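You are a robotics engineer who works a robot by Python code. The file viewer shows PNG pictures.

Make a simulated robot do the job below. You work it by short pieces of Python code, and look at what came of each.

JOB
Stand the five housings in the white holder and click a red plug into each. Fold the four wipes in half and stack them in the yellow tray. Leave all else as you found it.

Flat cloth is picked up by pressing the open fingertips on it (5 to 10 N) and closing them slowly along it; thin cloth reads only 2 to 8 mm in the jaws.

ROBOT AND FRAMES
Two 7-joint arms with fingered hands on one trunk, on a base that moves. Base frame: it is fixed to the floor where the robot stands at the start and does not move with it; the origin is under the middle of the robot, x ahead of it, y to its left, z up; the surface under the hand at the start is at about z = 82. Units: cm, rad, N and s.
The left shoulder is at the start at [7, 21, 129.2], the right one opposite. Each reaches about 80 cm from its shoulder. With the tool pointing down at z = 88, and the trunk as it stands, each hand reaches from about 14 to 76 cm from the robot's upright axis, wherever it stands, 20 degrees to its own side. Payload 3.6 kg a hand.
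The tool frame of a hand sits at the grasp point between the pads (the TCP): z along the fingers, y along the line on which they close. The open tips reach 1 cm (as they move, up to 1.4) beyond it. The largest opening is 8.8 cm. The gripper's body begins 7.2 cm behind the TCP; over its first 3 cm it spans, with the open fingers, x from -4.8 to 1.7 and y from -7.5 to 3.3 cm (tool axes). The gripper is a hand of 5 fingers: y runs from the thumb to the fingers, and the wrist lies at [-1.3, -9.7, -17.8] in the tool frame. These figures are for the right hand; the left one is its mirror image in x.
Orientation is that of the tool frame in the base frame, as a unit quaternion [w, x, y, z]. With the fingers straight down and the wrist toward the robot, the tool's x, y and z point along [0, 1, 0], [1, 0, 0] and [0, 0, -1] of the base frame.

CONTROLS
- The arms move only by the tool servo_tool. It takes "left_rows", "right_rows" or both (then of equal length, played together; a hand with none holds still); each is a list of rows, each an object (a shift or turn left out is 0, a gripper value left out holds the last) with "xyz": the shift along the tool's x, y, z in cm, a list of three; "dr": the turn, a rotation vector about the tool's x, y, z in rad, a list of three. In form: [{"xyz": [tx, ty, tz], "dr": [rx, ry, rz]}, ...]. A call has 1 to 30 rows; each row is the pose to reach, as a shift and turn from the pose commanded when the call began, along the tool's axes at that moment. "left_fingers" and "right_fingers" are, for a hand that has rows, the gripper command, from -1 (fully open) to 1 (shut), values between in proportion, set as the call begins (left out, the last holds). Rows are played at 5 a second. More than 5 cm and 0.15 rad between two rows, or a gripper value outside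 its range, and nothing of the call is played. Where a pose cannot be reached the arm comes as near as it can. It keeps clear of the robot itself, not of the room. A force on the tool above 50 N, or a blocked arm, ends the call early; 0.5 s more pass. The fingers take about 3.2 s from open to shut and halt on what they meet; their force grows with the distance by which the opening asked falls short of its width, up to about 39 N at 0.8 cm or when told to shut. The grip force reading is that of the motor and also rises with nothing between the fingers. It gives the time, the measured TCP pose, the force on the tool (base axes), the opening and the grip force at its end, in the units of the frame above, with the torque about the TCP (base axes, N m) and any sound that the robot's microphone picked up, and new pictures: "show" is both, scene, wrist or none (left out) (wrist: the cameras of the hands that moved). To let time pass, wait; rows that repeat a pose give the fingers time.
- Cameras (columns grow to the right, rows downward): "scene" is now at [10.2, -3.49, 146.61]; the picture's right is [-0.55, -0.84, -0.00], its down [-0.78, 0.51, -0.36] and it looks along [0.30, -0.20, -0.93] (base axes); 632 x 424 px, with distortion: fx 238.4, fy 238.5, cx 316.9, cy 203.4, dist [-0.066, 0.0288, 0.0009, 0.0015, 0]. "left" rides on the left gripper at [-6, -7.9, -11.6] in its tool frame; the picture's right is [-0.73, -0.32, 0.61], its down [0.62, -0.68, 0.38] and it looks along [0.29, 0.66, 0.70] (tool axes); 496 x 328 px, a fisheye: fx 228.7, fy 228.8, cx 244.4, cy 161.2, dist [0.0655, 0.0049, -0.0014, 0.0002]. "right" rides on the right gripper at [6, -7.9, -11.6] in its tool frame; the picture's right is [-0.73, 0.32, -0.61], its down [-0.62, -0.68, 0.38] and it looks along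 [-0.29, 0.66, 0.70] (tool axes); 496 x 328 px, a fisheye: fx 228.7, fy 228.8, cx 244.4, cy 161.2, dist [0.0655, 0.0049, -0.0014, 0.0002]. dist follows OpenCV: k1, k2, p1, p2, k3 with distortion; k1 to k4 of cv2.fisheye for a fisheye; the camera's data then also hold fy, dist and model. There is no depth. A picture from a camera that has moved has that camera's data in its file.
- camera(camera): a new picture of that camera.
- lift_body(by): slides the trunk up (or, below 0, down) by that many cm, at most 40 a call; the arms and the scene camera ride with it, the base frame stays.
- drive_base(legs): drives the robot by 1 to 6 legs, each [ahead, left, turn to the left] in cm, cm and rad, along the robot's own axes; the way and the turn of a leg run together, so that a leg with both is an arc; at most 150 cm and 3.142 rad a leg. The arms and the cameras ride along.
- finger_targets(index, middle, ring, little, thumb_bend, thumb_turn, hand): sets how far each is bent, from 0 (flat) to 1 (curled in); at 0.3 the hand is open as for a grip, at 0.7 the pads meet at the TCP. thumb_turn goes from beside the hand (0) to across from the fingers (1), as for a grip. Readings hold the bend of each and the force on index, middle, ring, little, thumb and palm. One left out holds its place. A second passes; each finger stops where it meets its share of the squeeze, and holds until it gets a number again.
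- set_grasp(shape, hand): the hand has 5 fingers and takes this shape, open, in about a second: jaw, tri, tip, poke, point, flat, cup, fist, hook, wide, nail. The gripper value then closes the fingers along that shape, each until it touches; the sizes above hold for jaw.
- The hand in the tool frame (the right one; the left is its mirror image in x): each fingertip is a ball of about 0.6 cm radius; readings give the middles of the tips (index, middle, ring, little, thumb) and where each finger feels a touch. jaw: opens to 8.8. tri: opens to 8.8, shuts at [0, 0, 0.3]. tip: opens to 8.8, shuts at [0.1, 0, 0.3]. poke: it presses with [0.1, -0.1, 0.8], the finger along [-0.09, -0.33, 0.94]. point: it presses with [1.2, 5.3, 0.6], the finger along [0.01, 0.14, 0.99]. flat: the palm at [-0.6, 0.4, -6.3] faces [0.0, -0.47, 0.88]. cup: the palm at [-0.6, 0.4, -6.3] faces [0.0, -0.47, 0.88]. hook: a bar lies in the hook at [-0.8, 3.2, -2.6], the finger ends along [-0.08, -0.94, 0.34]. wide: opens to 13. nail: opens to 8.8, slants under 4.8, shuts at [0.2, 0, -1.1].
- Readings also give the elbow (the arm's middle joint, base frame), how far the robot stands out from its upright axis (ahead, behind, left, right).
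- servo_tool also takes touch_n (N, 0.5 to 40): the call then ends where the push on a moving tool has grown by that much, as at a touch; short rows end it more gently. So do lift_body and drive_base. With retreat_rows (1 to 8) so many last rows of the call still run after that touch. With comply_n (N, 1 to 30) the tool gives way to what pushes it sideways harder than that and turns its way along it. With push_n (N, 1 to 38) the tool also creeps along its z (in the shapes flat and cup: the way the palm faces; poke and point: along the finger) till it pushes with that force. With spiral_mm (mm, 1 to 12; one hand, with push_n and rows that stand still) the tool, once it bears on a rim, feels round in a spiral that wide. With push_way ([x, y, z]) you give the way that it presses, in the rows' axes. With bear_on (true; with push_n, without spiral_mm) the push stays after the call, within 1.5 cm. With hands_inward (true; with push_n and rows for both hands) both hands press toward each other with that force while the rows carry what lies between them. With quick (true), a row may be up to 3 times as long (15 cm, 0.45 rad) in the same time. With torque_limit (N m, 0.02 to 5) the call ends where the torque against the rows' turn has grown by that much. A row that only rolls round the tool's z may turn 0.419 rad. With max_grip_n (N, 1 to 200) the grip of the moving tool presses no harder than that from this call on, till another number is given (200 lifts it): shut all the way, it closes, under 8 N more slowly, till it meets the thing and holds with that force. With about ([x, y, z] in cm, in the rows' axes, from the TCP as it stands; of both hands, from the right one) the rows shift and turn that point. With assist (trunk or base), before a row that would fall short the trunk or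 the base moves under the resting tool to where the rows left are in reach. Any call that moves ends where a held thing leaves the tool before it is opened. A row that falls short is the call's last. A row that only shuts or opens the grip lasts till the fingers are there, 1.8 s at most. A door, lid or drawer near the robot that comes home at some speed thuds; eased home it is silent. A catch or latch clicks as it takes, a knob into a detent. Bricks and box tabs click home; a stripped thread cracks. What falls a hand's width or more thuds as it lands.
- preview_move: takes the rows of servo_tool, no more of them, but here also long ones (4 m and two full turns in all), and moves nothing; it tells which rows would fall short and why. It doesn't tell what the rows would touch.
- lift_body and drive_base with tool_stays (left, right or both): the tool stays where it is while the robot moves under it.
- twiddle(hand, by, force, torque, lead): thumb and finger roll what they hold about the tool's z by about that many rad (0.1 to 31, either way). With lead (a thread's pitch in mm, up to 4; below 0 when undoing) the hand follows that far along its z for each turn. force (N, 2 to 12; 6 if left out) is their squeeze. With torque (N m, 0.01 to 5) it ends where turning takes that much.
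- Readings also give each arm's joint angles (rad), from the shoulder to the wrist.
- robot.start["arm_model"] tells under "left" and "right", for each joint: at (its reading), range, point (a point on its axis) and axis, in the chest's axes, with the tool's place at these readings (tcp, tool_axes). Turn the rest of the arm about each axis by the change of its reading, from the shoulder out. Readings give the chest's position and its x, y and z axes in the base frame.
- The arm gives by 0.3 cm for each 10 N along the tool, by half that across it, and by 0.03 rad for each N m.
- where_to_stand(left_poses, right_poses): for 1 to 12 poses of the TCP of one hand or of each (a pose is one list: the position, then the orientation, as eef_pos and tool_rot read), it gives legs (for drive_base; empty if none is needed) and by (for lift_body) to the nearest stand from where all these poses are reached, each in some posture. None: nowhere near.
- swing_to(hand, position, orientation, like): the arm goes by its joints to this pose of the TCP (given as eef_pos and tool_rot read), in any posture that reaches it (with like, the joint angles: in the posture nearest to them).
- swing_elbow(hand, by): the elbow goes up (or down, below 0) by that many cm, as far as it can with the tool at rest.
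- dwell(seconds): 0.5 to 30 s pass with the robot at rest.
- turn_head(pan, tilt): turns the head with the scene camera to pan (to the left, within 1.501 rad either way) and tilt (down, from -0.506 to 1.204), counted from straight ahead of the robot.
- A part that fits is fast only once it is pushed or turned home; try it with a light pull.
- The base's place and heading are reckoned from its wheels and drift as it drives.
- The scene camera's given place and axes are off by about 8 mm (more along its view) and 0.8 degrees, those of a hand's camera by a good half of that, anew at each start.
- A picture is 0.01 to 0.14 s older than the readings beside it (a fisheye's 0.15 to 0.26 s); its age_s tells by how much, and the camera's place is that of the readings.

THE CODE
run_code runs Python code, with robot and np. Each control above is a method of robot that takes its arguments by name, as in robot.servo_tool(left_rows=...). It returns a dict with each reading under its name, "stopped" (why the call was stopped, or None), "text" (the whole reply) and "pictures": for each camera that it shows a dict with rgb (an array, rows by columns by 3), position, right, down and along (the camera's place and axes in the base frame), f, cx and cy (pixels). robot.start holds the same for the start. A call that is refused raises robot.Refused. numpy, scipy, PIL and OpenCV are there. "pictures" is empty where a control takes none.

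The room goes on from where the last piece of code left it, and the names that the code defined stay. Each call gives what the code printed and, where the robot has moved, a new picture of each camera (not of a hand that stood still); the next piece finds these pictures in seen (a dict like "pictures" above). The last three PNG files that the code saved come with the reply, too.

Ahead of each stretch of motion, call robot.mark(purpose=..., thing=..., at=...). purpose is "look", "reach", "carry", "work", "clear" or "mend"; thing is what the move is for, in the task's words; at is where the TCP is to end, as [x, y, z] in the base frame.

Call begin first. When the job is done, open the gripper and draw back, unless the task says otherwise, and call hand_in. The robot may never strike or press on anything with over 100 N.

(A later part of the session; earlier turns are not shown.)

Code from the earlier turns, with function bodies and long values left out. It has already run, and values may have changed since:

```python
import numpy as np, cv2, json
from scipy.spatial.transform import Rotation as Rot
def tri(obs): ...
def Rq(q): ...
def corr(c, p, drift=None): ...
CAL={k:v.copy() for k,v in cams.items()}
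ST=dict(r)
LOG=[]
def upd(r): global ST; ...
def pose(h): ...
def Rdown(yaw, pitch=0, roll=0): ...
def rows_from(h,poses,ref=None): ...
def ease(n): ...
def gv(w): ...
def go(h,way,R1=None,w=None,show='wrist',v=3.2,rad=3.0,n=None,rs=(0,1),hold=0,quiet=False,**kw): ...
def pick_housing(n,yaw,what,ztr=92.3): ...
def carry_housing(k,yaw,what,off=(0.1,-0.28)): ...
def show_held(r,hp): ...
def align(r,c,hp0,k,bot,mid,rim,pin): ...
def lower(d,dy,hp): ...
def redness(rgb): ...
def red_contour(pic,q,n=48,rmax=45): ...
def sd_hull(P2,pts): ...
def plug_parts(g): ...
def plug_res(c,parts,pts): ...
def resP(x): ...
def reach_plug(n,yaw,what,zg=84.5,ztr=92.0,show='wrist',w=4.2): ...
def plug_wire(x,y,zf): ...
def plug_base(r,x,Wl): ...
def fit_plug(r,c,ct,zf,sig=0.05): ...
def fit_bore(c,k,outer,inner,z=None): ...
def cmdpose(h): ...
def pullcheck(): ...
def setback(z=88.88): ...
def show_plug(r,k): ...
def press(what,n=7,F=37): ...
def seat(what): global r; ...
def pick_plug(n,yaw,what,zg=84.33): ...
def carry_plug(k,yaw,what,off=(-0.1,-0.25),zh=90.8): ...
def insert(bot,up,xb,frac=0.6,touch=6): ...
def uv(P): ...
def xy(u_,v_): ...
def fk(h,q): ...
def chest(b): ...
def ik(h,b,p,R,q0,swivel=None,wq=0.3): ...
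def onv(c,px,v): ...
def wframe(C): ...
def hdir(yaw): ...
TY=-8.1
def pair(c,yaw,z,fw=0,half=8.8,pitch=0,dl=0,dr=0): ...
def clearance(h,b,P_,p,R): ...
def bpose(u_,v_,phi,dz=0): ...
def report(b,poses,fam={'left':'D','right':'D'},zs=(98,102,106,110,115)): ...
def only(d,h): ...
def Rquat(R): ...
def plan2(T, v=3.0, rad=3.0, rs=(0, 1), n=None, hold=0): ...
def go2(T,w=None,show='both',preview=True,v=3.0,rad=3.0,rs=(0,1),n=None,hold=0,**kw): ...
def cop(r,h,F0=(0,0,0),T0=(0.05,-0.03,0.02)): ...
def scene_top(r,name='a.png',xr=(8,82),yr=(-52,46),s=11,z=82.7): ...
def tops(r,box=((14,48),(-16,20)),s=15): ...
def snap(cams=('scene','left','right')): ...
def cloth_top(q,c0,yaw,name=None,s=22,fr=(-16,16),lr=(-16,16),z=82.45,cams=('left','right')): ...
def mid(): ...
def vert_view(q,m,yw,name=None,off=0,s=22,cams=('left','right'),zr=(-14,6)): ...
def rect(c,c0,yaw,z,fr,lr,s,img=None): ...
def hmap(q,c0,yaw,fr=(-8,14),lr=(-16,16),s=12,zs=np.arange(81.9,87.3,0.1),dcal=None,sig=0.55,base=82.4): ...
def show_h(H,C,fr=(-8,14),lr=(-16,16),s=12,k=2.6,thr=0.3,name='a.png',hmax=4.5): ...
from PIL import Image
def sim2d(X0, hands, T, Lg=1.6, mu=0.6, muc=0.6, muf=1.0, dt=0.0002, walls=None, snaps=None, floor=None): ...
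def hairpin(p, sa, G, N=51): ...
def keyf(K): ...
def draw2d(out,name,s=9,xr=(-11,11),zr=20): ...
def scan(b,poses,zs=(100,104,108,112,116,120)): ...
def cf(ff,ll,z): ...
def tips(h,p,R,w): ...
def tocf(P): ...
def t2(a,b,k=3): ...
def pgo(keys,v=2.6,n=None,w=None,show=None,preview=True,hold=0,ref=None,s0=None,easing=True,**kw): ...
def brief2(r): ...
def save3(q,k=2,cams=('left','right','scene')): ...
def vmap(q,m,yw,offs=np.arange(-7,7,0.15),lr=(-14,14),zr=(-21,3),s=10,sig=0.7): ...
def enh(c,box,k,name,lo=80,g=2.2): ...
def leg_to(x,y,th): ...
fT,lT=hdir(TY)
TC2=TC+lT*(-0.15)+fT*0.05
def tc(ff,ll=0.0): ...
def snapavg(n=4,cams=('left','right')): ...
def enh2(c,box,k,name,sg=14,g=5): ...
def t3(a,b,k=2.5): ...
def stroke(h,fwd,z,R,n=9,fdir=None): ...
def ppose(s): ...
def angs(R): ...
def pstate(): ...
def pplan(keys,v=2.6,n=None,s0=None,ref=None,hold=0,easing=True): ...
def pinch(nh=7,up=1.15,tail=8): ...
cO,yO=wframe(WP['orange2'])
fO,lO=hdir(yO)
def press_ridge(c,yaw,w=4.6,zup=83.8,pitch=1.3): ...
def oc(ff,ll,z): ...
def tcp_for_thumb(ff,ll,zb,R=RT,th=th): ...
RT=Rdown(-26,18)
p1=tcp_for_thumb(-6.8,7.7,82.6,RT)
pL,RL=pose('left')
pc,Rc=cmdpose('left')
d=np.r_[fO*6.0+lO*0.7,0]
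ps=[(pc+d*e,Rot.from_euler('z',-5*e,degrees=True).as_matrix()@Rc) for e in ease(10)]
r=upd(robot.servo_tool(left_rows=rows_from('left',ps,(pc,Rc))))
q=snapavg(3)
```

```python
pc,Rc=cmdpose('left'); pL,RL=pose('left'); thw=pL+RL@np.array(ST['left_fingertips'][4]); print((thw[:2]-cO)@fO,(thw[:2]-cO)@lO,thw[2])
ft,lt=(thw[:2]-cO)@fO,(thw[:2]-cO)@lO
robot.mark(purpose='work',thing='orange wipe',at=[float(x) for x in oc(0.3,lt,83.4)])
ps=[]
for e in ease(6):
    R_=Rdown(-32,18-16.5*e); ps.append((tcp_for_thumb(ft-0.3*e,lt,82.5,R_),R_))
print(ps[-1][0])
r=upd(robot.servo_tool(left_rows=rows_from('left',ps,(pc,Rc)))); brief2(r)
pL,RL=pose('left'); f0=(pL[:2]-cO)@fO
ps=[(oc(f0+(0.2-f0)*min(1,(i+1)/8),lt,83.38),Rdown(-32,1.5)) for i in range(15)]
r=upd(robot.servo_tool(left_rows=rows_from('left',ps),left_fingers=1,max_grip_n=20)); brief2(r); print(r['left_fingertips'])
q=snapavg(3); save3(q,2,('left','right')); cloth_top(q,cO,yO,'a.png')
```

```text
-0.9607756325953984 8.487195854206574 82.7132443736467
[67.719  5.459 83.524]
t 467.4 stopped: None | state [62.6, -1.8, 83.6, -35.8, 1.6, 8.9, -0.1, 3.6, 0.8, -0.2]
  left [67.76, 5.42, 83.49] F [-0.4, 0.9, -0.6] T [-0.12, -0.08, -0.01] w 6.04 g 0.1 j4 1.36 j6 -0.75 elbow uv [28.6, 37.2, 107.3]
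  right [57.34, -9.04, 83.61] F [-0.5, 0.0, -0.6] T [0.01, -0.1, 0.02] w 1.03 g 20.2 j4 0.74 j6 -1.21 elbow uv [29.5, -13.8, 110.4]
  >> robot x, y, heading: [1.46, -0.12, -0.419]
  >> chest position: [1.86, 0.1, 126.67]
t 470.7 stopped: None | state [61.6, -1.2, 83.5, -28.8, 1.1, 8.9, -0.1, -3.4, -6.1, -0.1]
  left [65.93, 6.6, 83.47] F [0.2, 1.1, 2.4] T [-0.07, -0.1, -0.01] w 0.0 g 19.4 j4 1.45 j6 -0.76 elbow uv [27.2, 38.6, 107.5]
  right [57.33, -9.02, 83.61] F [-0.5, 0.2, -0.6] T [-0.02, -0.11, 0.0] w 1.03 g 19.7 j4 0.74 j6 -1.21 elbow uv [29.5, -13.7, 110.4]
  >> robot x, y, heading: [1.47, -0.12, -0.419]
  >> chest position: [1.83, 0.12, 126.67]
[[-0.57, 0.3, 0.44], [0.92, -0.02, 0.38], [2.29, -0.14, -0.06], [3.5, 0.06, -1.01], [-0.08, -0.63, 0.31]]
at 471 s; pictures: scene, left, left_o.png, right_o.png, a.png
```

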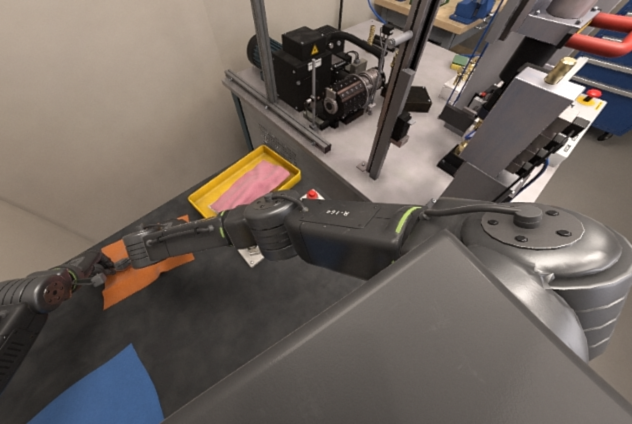

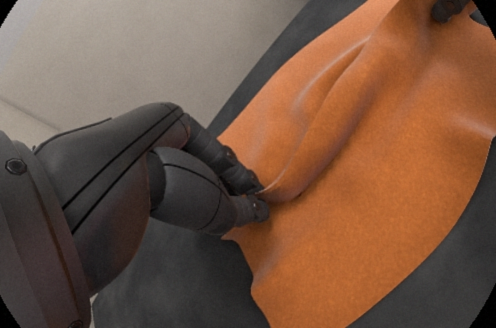

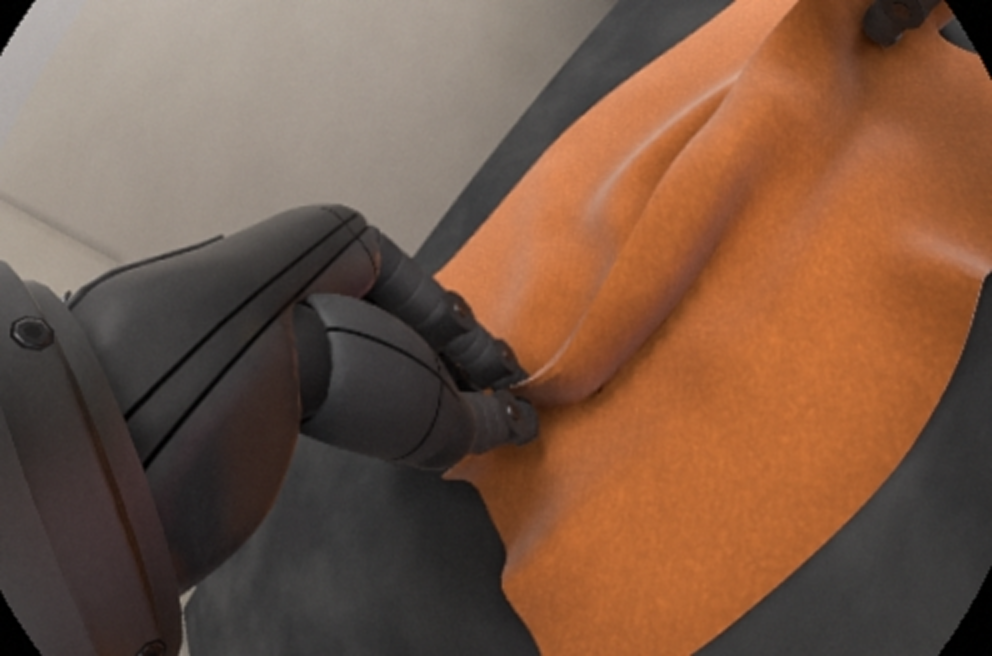

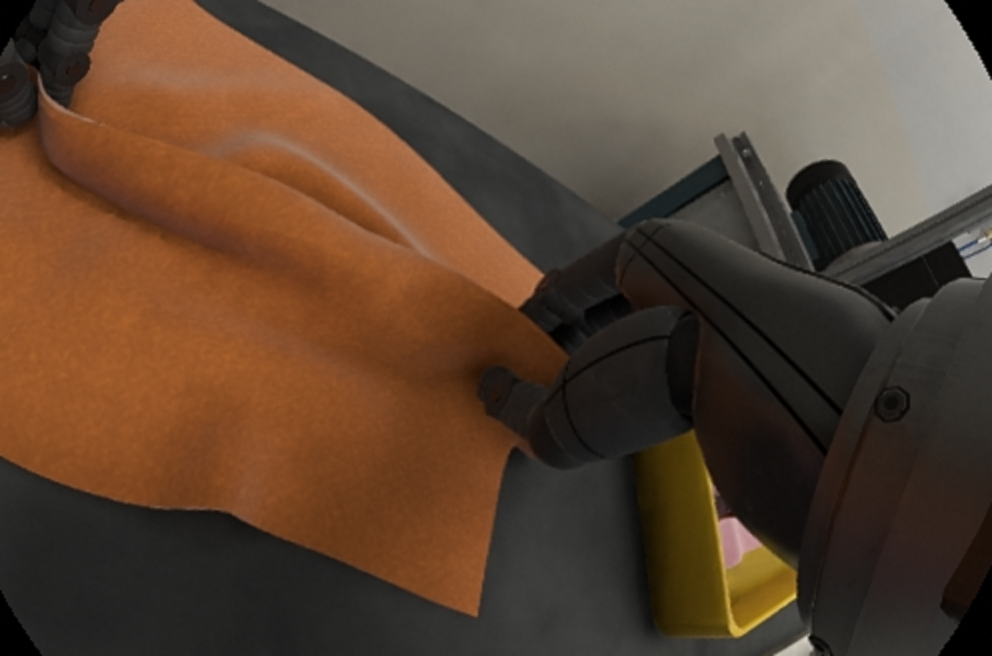

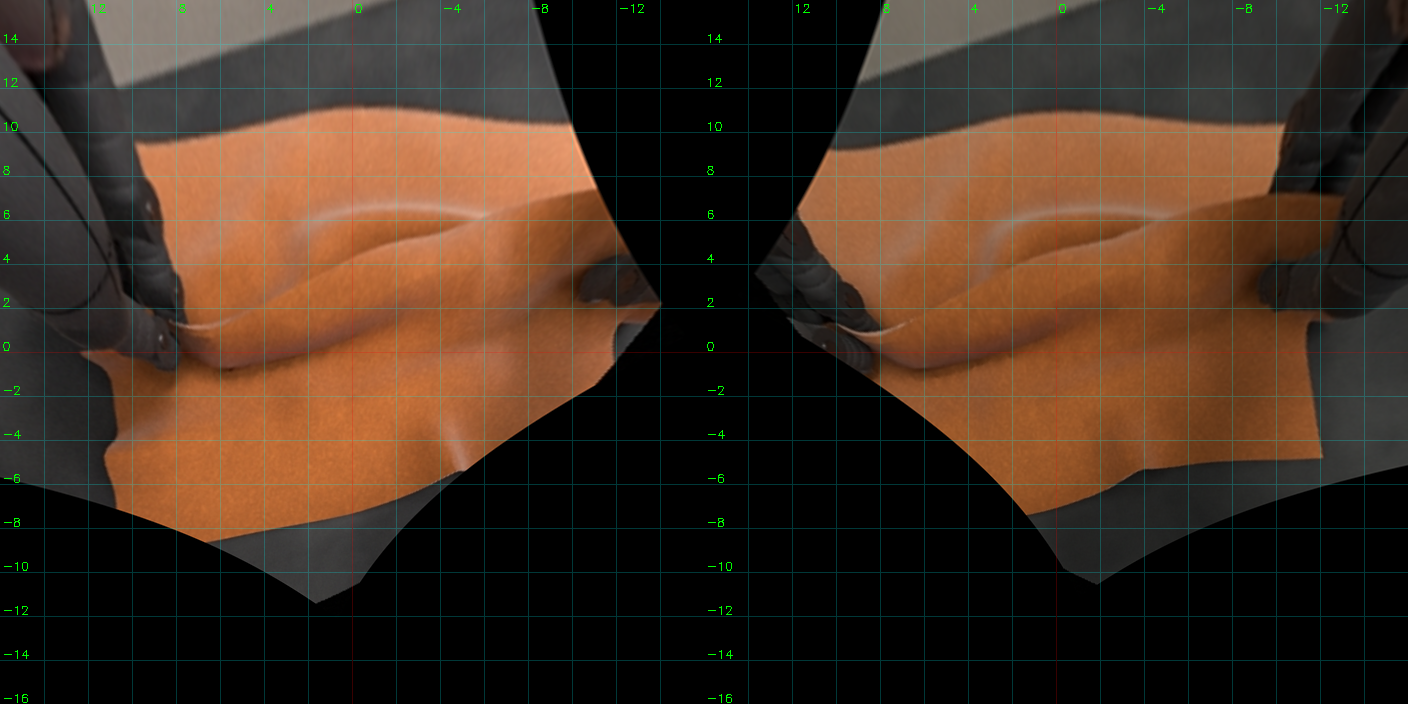

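```python
def swivel(r,h):
    ch=np.array(r['chest position']); A=np.array(r['chest axes']); 
    sh=np.array([7,21 if h=='left' else -21,129.2])-np.array(robot.start['chest position']); sh=ch+A.T@sh if False else ch+A.T@sh
    p=np.array(r[h+'_eef_pos']); R=Rq(r[h+'_tool_rot']); w=p+R@np.array([1.3 if h=='left' else -1.3,-9.7,-17.8]); e=np.array(r[h+'_elbow'])
    ax=(w-sh)/np.linalg.norm(w-sh); dn=np.array([0,0,-1.0]); dn=dn-ax*(dn@ax); dn/=np.linalg.norm(dn); ev_=e-sh; ev_=ev_-ax*(ev_@ax)
    return np.degrees(np.arctan2(np.cross(dn,ev_)@ax,dn@ev_)),np.linalg.norm(ev_)
for r_ in LOG[-75:]:
    if 'right_elbow' in r_:
        print(r_['clock'],np.round(r_['right_eef_pos'],1),'elb',uv(np.array([r_['right_elbow']])).round(1)[0],'sw R',np.round(swivel(r_,'right'),1),'sw L',np.round(swivel(r_,'left'),1),uv(np.array([r_['left_elbow']])).round(1)[0],r_['chest position'][2])
```

```text
270.7 [ 61.4 -44.9  97.8] elb 26.3 sw R [-27.1  12.1] sw L [41.4 13. ] 35.9 129.65
274.0 [ 50.6 -43.4  89.8] elb 16.6 sw R [-32.9  16.9] sw L [32.5 15.7] 29.7 129.74
276.5 [ 55.7 -44.1  84.4] elb 25.8 sw R [-29.6   8.3] sw L [52.   8.6] 34.7 129.67
278.5 [ 51.6 -43.4  84.5] elb 21.1 sw R [-31.7  12.8] sw L [55.8 12. ] 34.5 129.73
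279.8 [ 51.6 -43.4  84. ] elb 21.3 sw R [-31.9  12.4] sw L [56.  11.8] 34.4 129.74
283.2 [ 51.3 -43.4  83.6] elb 21.1 sw R [-31.7  12.4] sw L [55.5 11.6] 34.2 129.73
285.3 [ 53.9 -43.8  83.5] elb 24.2 sw R [-30.2   9.5] sw L [61.4  9.5] 35.2 129.68
286.9 [ 51.8 -43.   89.2] elb 20.6 sw R [-31.9  15.2] sw L [59.3 14.6] 36.3 129.68
289.4 [ 53.3 -33.4  87.7] elb 21.2 sw R [-30.6  15.9] sw L [67.1 19.3] 35.8 129.67
290.8 [ 53.3 -33.3  84.3] elb 21.1 sw R [-30.3  14.6] sw L [67.3 19.2] 35.8 129.67
293.0 [ 54.2 -33.5  83.4] elb 22.0 sw R [-29.7  13.4] sw L [67.3 19.2] 35.8 129.67
296.4 [ 54.2 -33.5  87.5] elb 21.9 sw R [-29.8  15.3] sw L [67.3 19.3] 35.8 129.66
299.1 [ 52.9 -42.1  87.4] elb 22.0 sw R [-36.3  12.9] sw L [57.4 12.9] 35.5 129.71
300.7 [ 52.8 -42.1  83.8] elb 22.4 sw R [-35.6  10.9] sw L [56.3 10.9] 34.3 129.71
302.7 [ 51.9 -42.   83.9] elb 21.3 sw R [-36.6  11.9] sw L [58.1 11.6] 34.5 129.7
309.5 [ 50.1 -41.8  84. ] elb 19.3 sw R [-37.4  13.5] sw L [58.2 11.7] 34.2 129.7
310.8 [ 50.1 -41.7  84. ] elb 19.3 sw R [-37.4  13.5] sw L [58.6 11.7] 34.2 129.7
314.8 [ 50.1 -41.8  84. ] elb 19.3 sw R [-37.4  13.5] sw L [57.9 11.9] 34.0 129.7
317.4 [ 49.4 -40.6  84. ] elb 18.3 sw R [-37.5  14.4] sw L [56.8 13.7] 33.6 129.7
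320.9 [ 52.1 -39.7  90.7] elb 19.2 sw R [-35.3  16.7] sw L [59.8 17. ] 36.0 129.7
323.0 [ 55.8 -40.5  86.2] elb 26.3 sw R [-34.5   8.1] sw L [54.4 12.5] 34.6 129.67
324.7 [ 55.7 -40.5  83.8] elb 27.2 sw R [-31.9   5.7] sw L [54.1 11. ] 33.8 129.67
328.3 [ 53.4 -40.6  83.4] elb 22.8 sw R [-34.9  10.7] sw L [57.2 11.2] 34.5 129.67
330.7 [ 55.4 -40.9  83.8] elb 24.1 sw R [-33.8   9.3] sw L [58.5 10.1] 34.7 129.67
333.1 [ 54.9 -38.3  90.5] elb 21.5 sw R [-33.6  15.3] sw L [60.9 16.3] 36.3 129.74
339.1 [ 56.2 -12.4  86.9] elb 25.3 sw R [-34.4  13.3] sw L [86.7 20.6] 29.6 129.73
343.6 [ 56.2 -12.4  86.9] elb 25.3 sw R [-34.3  13.3] sw L [67.5 20.7] 25.8 129.63
345.7 [ 57.  -13.1  83.5] elb 26.7 sw R [-43.5  10.6] sw L [66.  19.3] 26.1 129.75
347.4 [ 57.1 -13.   82.9] elb 26.7 sw R [-43.7   9.9] sw L [66.  18.9] 26.2 129.76
352.2 [ 57.  -13.   83.7] elb 27.2 sw R [-48.1  10.7] sw L [65.9 19.3] 26.1 129.69
354.6 [ 56.1 -12.6  87.2] elb 28.9 sw R [-59.2  13.6] sw L [67.4 20.9] 25.8 129.66
355.9 [ 54.9 -12.2  83.6] elb 28.5 sw R [-63.   12.5] sw L [67.3 20. ] 24.9 129.71
358.7 [ 55.  -12.1  83.7] elb 28.5 sw R [-63.   12.6] sw L [67.2 20.1] 24.9 129.71
363.4 [ 60.1 -44.7  96.1] elb 27.3 sw R [-83.7  12.7] sw L [39.4 12.9] 35.2 129.69
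365.1 [ 60.1 -44.6  96. ] elb 25.4 sw R [-32.3  12.6] sw L [39.3 12.9] 35.2 129.72
369.8 [ 49.1 -43.1  85.9] elb 15.2 sw R [-37.4  16.5] sw L [38.3 14.6] 30.0 129.68
372.7 [ 46.5 -42.8  87.4] elb 14.3 sw R [-39.2  18.1] sw L [33.  16.2] 29.1 129.67
374.1 [ 51.3 -41.7  91.4] elb 18.4 sw R [-34.9  17.4] sw L [27.7 16.7] 29.7 129.71
376.6 [ 51.3 -41.7  91.4] elb 18.4 sw R [-35.1  17.4] sw L [36.5 20. ] 28.4 129.66
380.3 [ 51.4 -41.6  91.4] elb 18.4 sw R [-35.4  17.5] sw L [72.7 20.4] 21.7 129.71
381.4 [ 51.4 -41.6  91.4] elb 18.4 sw R [-35.4  17.5] sw L [69.7 19.4] 22.3 129.71
382.6 [ 51.3 -41.6  91.4] elb 18.4 sw R [-35.5  17.4] sw L [69.4 19.2] 22.2 129.72
386.0 [ 51.3 -41.6  91.4] elb 18.5 sw R [-35.4  17.3] sw L [30.7 17.9] 25.7 129.71
393.4 [57.  -8.5 89.5] elb 28.0 sw R [-43.4  10.7] sw L [58.9 17.6] 27.5 129.74
394.7 [57.1 -8.5 86.5] elb 28.0 sw R [-43.9  10.7] sw L [59.9 17.6] 27.5 126.65
398.1 [57.5 -9.  83.2] elb 29.7 sw R [-67.    8.2] sw L [58.3 16.6] 27.6 126.67
399.6 [57.5 -9.  82.9] elb 29.4 sw R [-66.5   7.6] sw L [58.5 16.2] 27.8 126.68
401.4 [57.6 -9.2 83. ] elb 29.7 sw R [-66.1   7.9] sw L [58.5 16.6] 27.7 126.64
403.4 [57.  -8.7 83.7] elb 29.8 sw R [-65.3   8.9] sw L [58.6 16.7] 28.0 126.67
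407.1 [ 58.8 -10.   83.6] elb 29.8 sw R [-65.8   6.7] sw L [56.2 15.5] 29.2 126.67
415.2 [57.4 -9.  84.2] elb 29.8 sw R [-63.9   8.9] sw L [58.4 16.5] 28.1 126.67
416.2 [57.3 -9.  83.5] elb 29.5 sw R [-63.8   8.4] sw L [58.4 16.2] 28.1 126.67
417.6 [57.2 -8.8 83.1] elb 29.2 sw R [-63.6   7.8] sw L [58.1 15.7] 28.2 126.69
422.0 [57.3 -9.  83.6] elb 29.5 sw R [-63.3   8.3] sw L [58.2 16.3] 28.1 126.67
425.1 [57.3 -9.  83.6] elb 29.5 sw R [-63.2   8.3] sw L [60.6 17.6] 26.3 126.67
427.7 [57.3 -9.  83.6] elb 29.5 sw R [-63.2   8.3] sw L [57.8 16.3] 28.1 126.67
428.7 [57.3 -9.  83.6] elb 29.5 sw R [-63.2   8.3] sw L [57.8 16.2] 28.2 126.67
430.1 [57.3 -9.  83.6] elb 29.5 sw R [-63.4   8.3] sw L [57.6 15.9] 28.3 126.67
433.3 [57.3 -9.  83.6] elb 29.5 sw R [-63.4   8.3] sw L [56.5 15.4] 29.0 126.68
436.6 [57.3 -9.  83.6] elb 29.5 sw R [-63.2   8.3] sw L [55.4 16.1] 30.2 126.67
439.2 [57.3 -9.  83.6] elb 29.5 sw R [-63.2   8.3] sw L [61.  17.5] 26.4 126.67
440.1 [57.3 -9.  83.6] elb 29.5 sw R [-63.3   8.3] sw L [60.7 17.3] 26.3 126.67
440.7 [57.3 -9.1 83.6] elb 29.5 sw R [-63.3   8.2] sw L [60.8 17.3] 26.3 126.68
443.7 [57.3 -9.  83.6] elb 29.5 sw R [-63.3   8.3] sw L [61.5 21.4] 19.6 126.67
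446.7 [57.3 -9.  83.6] elb 29.5 sw R [-63.2   8.3] sw L [57.7 18.2] 23.6 126.67
448.0 [57.3 -9.  83.6] elb 29.5 sw R [-64.    8.1] sw L [57.8 17.8] 23.7 126.68
450.2 [57.3 -9.  83.6] elb 29.5 sw R [-63.1   8.1] sw L [59.2 20.1] 19.3 126.68
452.3 [57.3 -9.  83.6] elb 29.5 sw R [-63.4   8.3] sw L [62.3 18. ] 25.7 126.68
453.9 [57.2 -9.  83.7] elb 29.5 sw R [-64.    8.2] sw L [62.1 17.9] 25.6 126.68
458.8 [57.3 -9.  83.6] elb 29.5 sw R [-63.3   8.3] sw L [60.6 17. ] 27.1 126.68
462.5 [57.3 -9.  83.6] elb 29.5 sw R [-63.3   8.3] sw L [58.5 20.6] 18.5 126.67
463.4 [57.2 -9.  83.7] elb 29.5 sw R [-64.1   8.3] sw L [58.5 20.4] 18.5 126.69
465.9 [57.2 -9.  83.7] elb 29.5 sw R [-64.    8.2] sw L [61.4 17.4] 24.7 126.68
467.4 [57.3 -9.  83.6] elb 29.5 sw R [-63.4   8.3] sw L [63.9 16.4] 28.6 126.67
470.7 [57.3 -9.  83.6] elb 29.5 sw R [-63.3   8.3] sw L [66.  17.4] 27.2 126.67
at 471 s; pictures: none, as the robot has not moved
```

```python
robot.mark(purpose='carry',thing='orange wipe',at=[float(tc(7.5,-0.6)[0]),float(tc(7.5,-0.6)[1]),97.3])
r=upd(robot.lift_body(by=3)); brief2(r)
s=pstate()
r=pgo([dict(z=91.5,dz=0.5,c=s[:2]),dict(c=s[:2]+np.array([-0.5,-2.5]),z=97.0,dz=0.85,pitch=10,yaw=-24,ol=0,or_=0,half=8.95,roll=0)],v=2.2)
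r=upd(robot.swing_elbow(hand='right',by=-7)); brief2(r); print(swivel(r,'right'))
q=snapavg(3,('left','right','scene')); save3(q,2,('left','right')); m,yw,hf=mid(); vert_view(q,m,yw,'a.png',off=-0.8)
```

```text
t 471.8 stopped: None | state [61.7, -1.2, 86.5, -28.9, 1.0, 8.9, -0.1, -3.3, -6.1, -0.1]
  left [65.98, 6.55, 86.38] F [-0.6, 0.8, -0.6] T [-0.12, -0.11, -0.02] w 0.0 g 20.4 j4 1.45 j6 -0.75 elbow uv [27.3, 38.7, 110.7]
  right [57.39, -9.0, 86.6] F [-0.6, 0.3, -0.8] T [-0.05, -0.12, -0.02] w 1.03 g 20.0 j4 0.74 j6 -1.21 elbow uv [29.5, -13.7, 113.5]
  >> robot x, y, heading: [1.46, -0.12, -0.419]
  >> chest position: [1.9, 0.12, 129.69]
t 474.1 stopped: None | state [61.1, -3.7, 97.1, -24.0, 10.0, 8.9, 0.9, 0.1, 0.1, -0.1]
  left [64.76, 4.46, 97.9] F [-0.6, 0.5, 0.0] T [-0.04, -0.06, -0.01] w 0.0 g 20.1 j4 1.85 j6 -1.00 elbow uv [26.3, 41.1, 112.4]
  right [57.49, -11.87, 96.2] F [-0.6, 0.0, -1.2] T [-0.02, -0.15, 0.01] w 1.03 g 20.2 j4 1.31 j6 -1.34 elbow uv [32.2, -22.7, 116.4]
  >> robot x, y, heading: [1.47, -0.12, -0.419]
  >> chest position: [1.87, 0.1, 129.66]
t 475.4 stopped: None | state [61.1, -3.8, 97.1, -23.9, 9.9, 9.0, 0.9, 0.1, 0.0, -0.1]
  left [64.75, 4.44, 97.91] F [-0.2, 0.5, -0.2] T [-0.01, -0.02, -0.03] w 0.0 g 20.8 j4 1.85 j6 -1.00 elbow uv [26.3, 41.0, 112.4]
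  right [57.47, -11.95, 96.21] F [-0.3, 0.0, -0.8] T [-0.02, -0.08, 0.01] w 1.03 g 20.0 j4 1.31 j6 -1.39 elbow uv [28.1, -20.3, 109.9]
  >> robot x, y, heading: [1.47, -0.12, -0.419]
  >> chest position: [1.83, 0.11, 129.68]
(np.float64(-43.94768451875948), np.float64(15.946772469209407))
at 476 s; pictures: scene, right, left, left_o.png, right_o.png, a.png
```

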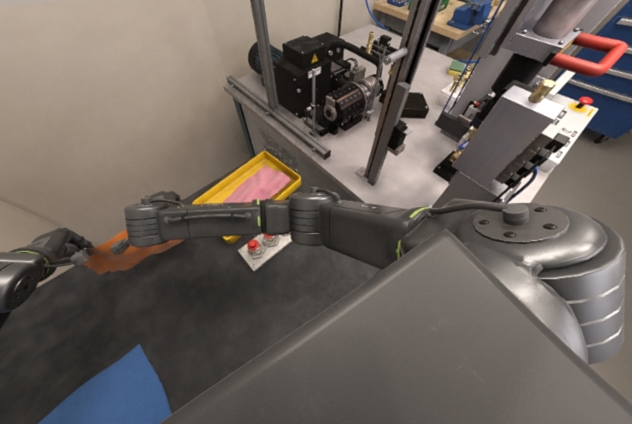

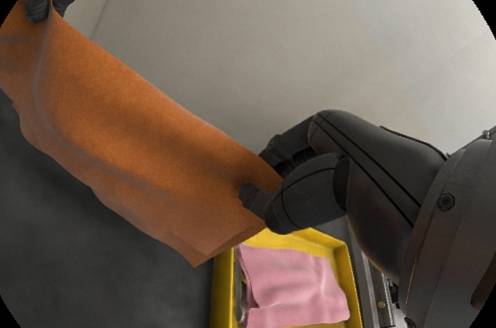

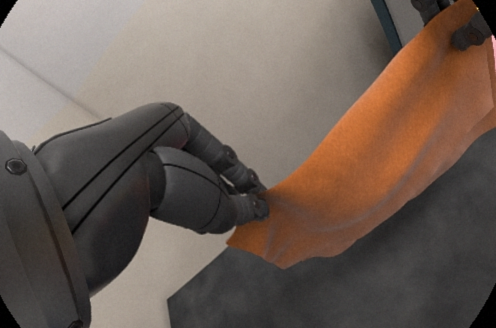

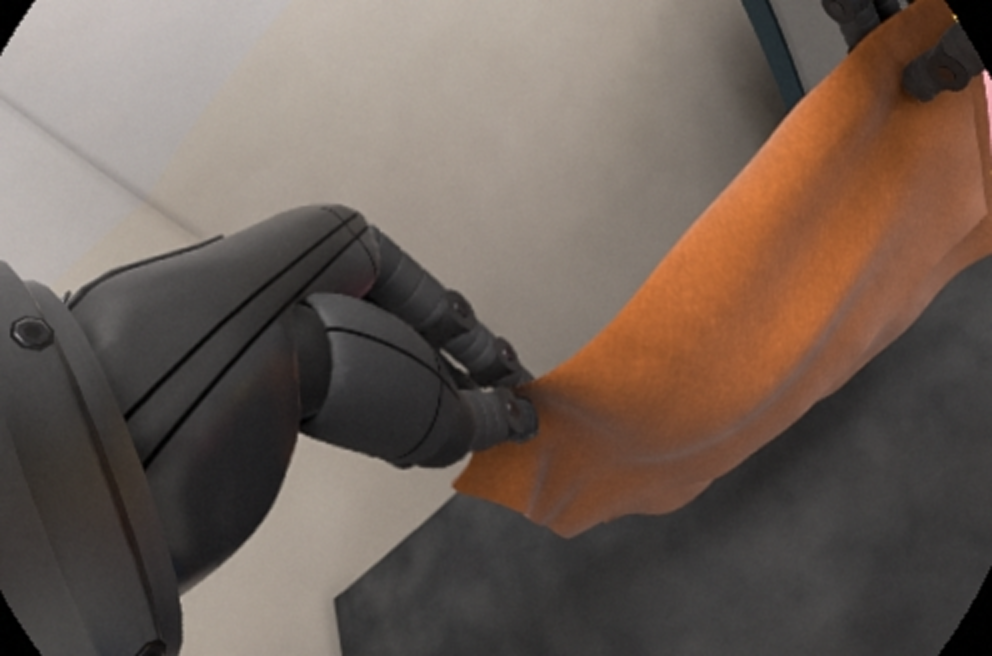

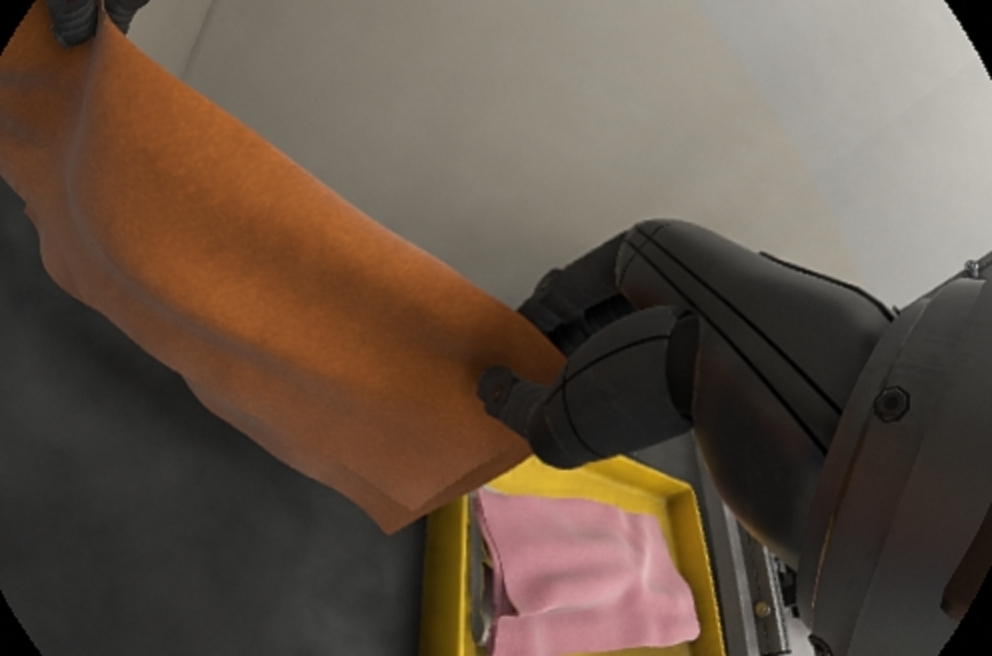

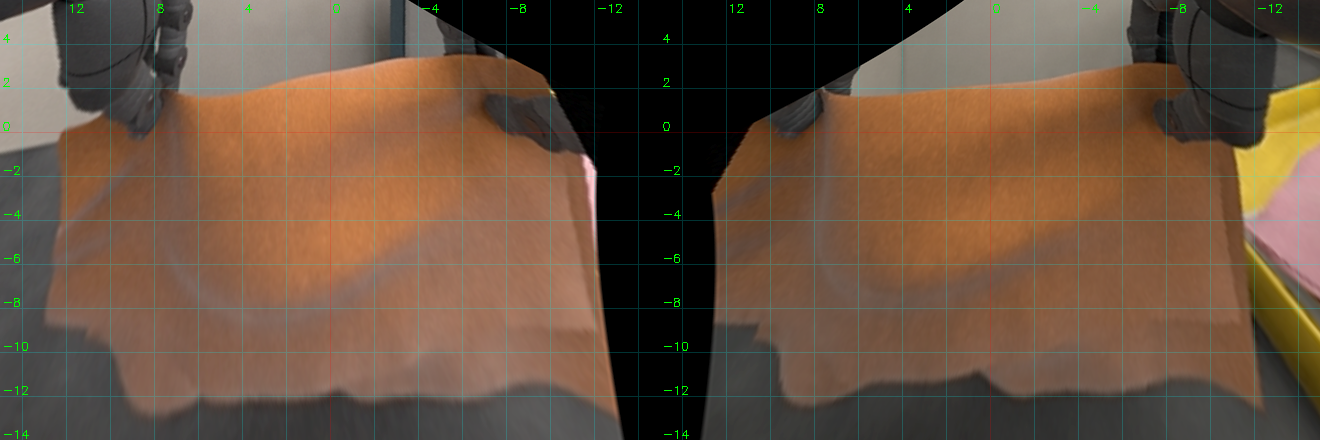

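```python
r=pgo([dict(c=(pstate()[:2]+tc(7.5,-0.6))/2+np.array([0.8,0]),z=99.0,yaw=-16,pitch=13),dict(c=tc(7.5,-0.6),z=97.8,yaw=TY,pitch=15,ol=0,or_=0)],v=2.8)
print(swivel(r,'right'))
q=snapavg(3,('left','right','scene')); save3(q,2,('left','right')); m,yw,hf=mid(); vert_view(q,m,yw,'a.png',off=-0.8,zr=(-16,6))
```

```text
t 480.4 stopped: None | state [61.3, -35.5, 97.9, -8.2, 14.9, 8.9, 0.8, -0.1, -0.1, -0.1]
  left [62.54, -26.67, 98.71] F [-0.6, 0.2, -0.6] T [-0.02, -0.08, -0.01] w 0.0 g 20.7 j4 1.14 j6 -1.31 elbow uv [35.5, 12.6, 111.1]
  right [60.0, -44.34, 97.01] F [-0.5, 0.0, -1.3] T [-0.01, -0.16, -0.01] w 1.03 g 19.5 j4 1.09 j6 -0.63 elbow uv [26.4, -37.7, 115.2]
  >> robot x, y, heading: [1.47, -0.12, -0.419]
  >> chest position: [1.82, -0.23, 129.67]
(np.float64(-64.57785765933986), np.float64(13.037680200745486))
at 480 s; pictures: scene, right, left, left_o.png, right_o.png, a.png
```

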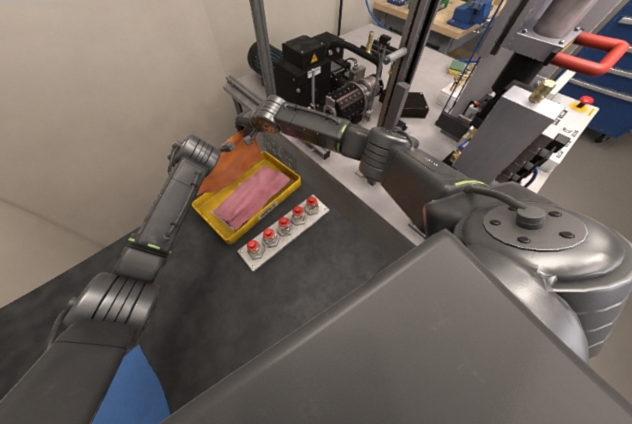

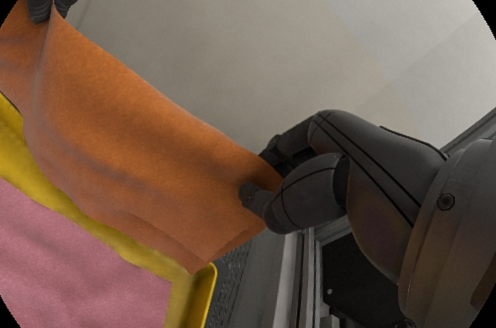

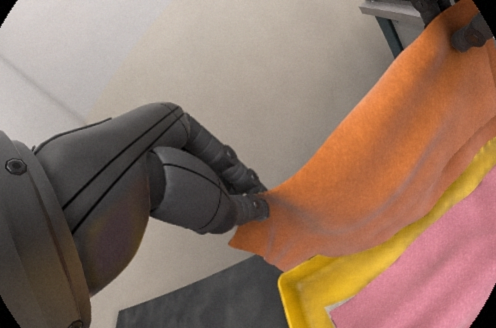

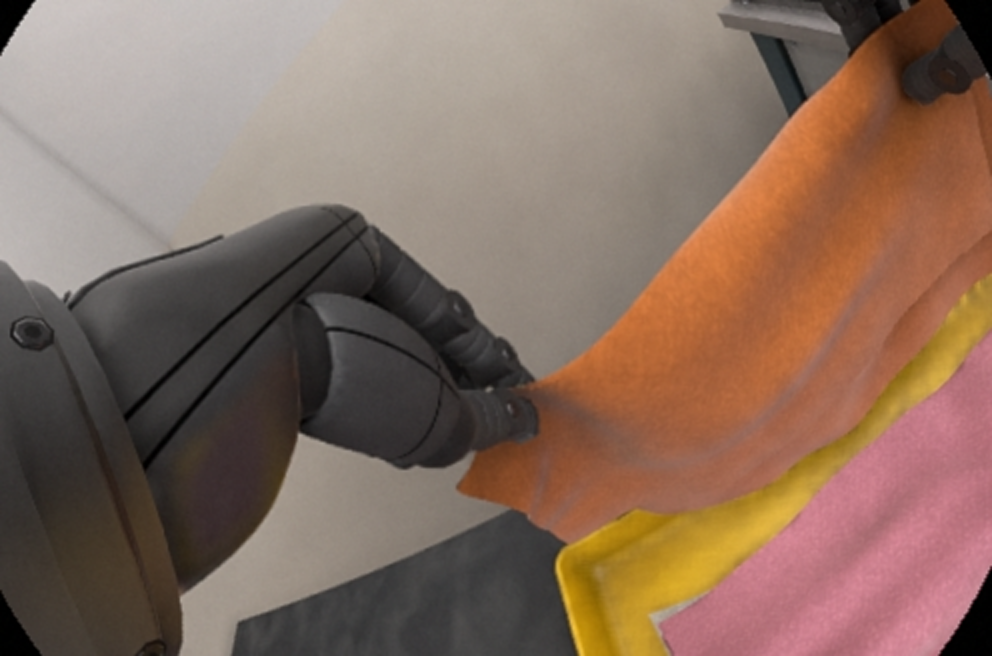

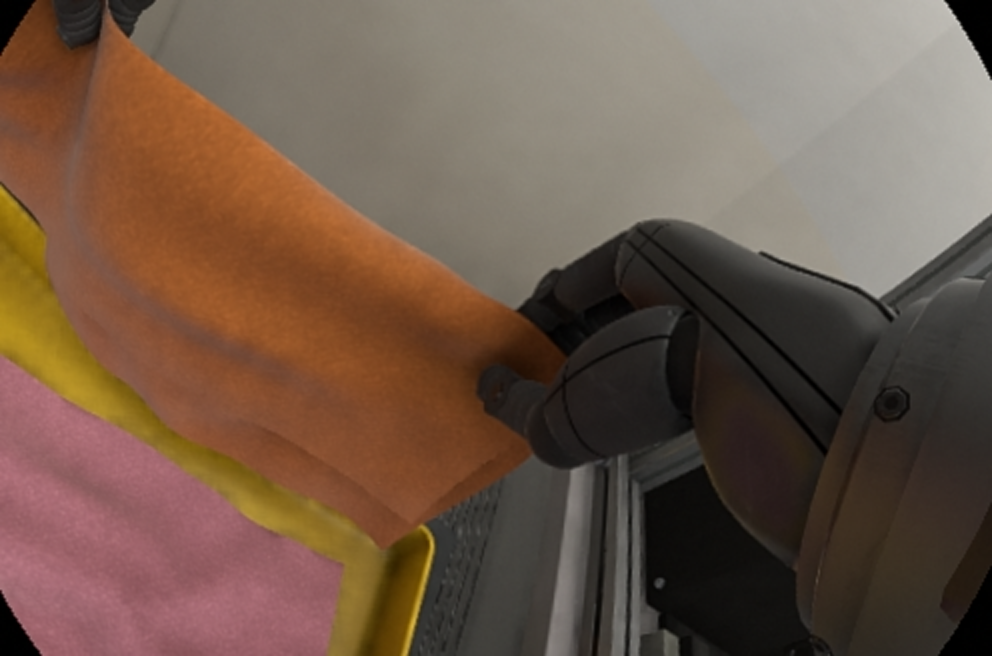

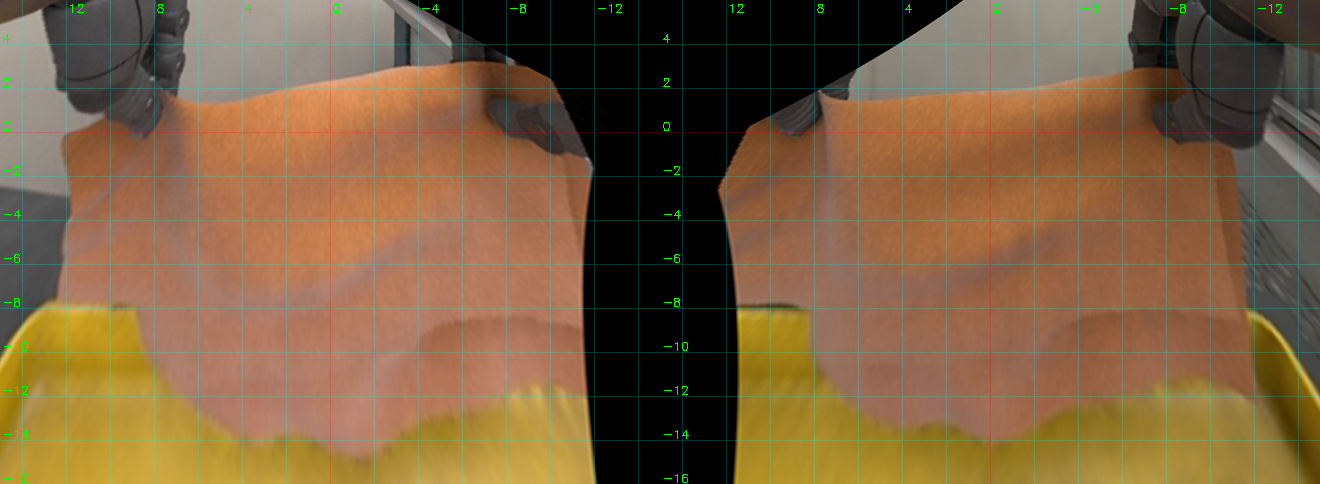

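```python
a=q['pictures']['scene']['rgb']; Image.fromarray(cv2.resize(np.ascontiguousarray(a[110:260,170:330]),None,fx=7,fy=7,interpolation=cv2.INTER_CUBIC)).save('b.png')
a=q['pictures']['left']['rgb']; Image.fromarray(cv2.resize(np.ascontiguousarray(a[200:328,210:380]),None,fx=6,fy=6,interpolation=cv2.INTER_CUBIC)).save('c.png')
```

```text
at 480 s; pictures: b.png, c.png
```

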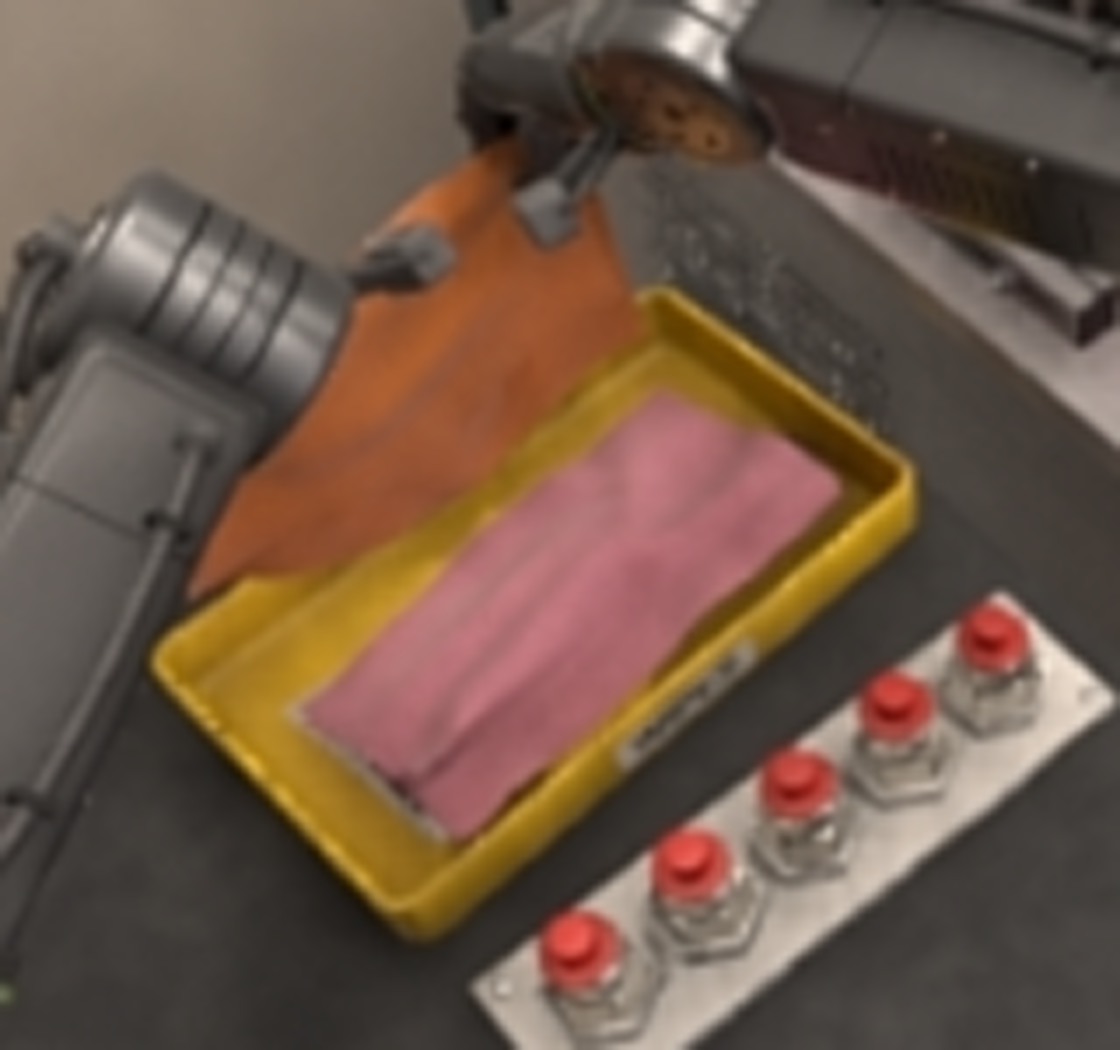

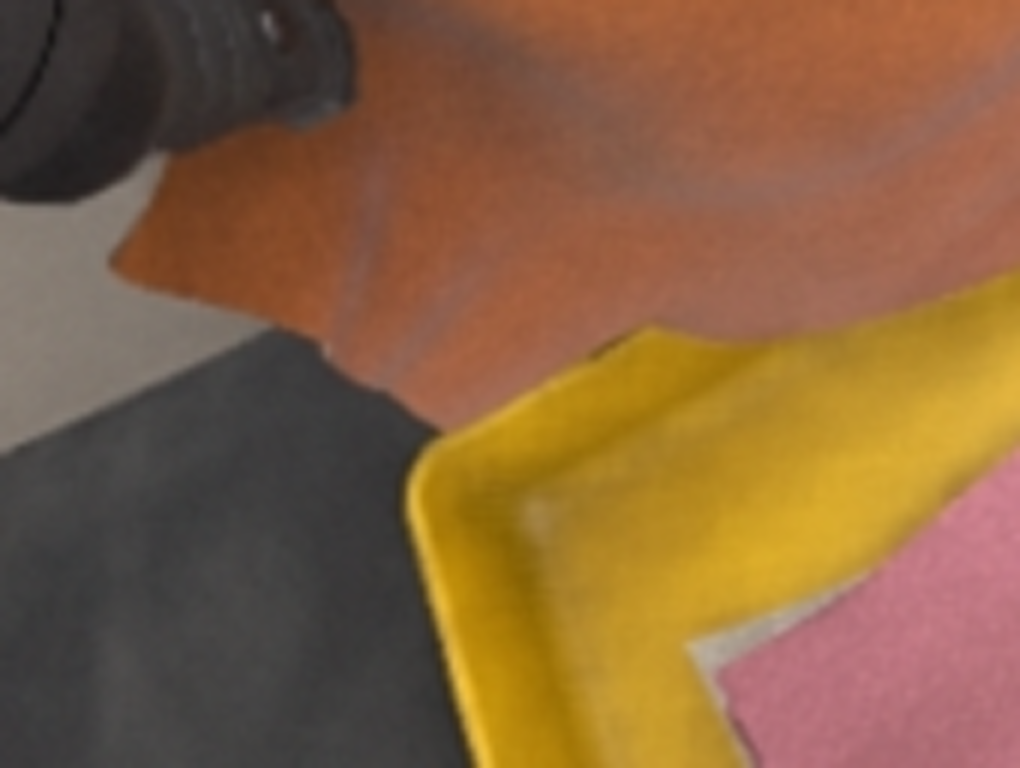

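```python
C={h:corr(q['pictures'][h],CAL[h]) for h in ('left','right','scene')}
def tf(X): return np.round([(X[:2]-TC2)@fT,(X[:2]-TC2)@lT,X[2]],1)
def sp(x,y): return (170+(x+.5)/7-.5,110+(y+.5)/7-.5)
for nm,obs in {'left corner':[('left',(210+450/6,200+436/6)),('scene',sp(190,597))],
  'left kink':[('left',(210+655/6,200+326/6)),('scene',sp(245,575)),('right',(23,117))],
  'right near corner':[('right',(415/2,525/2)),('left',(990/2,228/2))],
  'right far corner':[('right',(384/2,549/2)),('scene',sp(648,330))],
  }.items():
    X,e=tri([(C[h],u_) for h,u_ in obs]); print(nm,tf(X),e)
print(tf(pose('left')[0]),tf(pose('right')[0]))
```

```text
left corner [ 7.2 12.4 89.1] [array([-0., -0.]), array([0., 0.])]
left kink [ 8.5  9.6 86.5] [array([-3. , -0.1]), array([ 0.5, -0.1]), array([0.1, 1.9])]
right near corner [  7.2 -12.6  88.3] [array([-0.9,  0.8]), array([-0.5, -1.2])]
right far corner [  6.6 -12.8  86. ] [array([1.2, 0.5]), array([-0.2,  0.3])]
[ 7.5  8.4 98.7] [ 7.5 -9.5 97. ]
at 480 s; pictures: none, as the robot has not moved
```

```python
q=snapavg(8,('left','right'))
def enh3(a,box,k,name):
    x=a[box[1]:box[3],box[0]:box[2]].astype(np.float32); g=x.sum(2); g=cv2.GaussianBlur(g,(0,0),0.9); hp=g-cv2.GaussianBlur(g,(0,0),7)
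    o=np.clip(x*1.1+hp[...,None]*3.0,0,255).astype(np.uint8); Image.fromarray(cv2.resize(o,None,fx=k,fy=k,interpolation=cv2.INTER_CUBIC)).save(name)
enh3(q['pictures']['left']['rgb'],(210,0,496,300),4,'a.png'); enh3(q['pictures']['right']['rgb'],(0,0,300,300),4,'b.png')
```

```text
at 480 s; pictures: a.png, b.png
```

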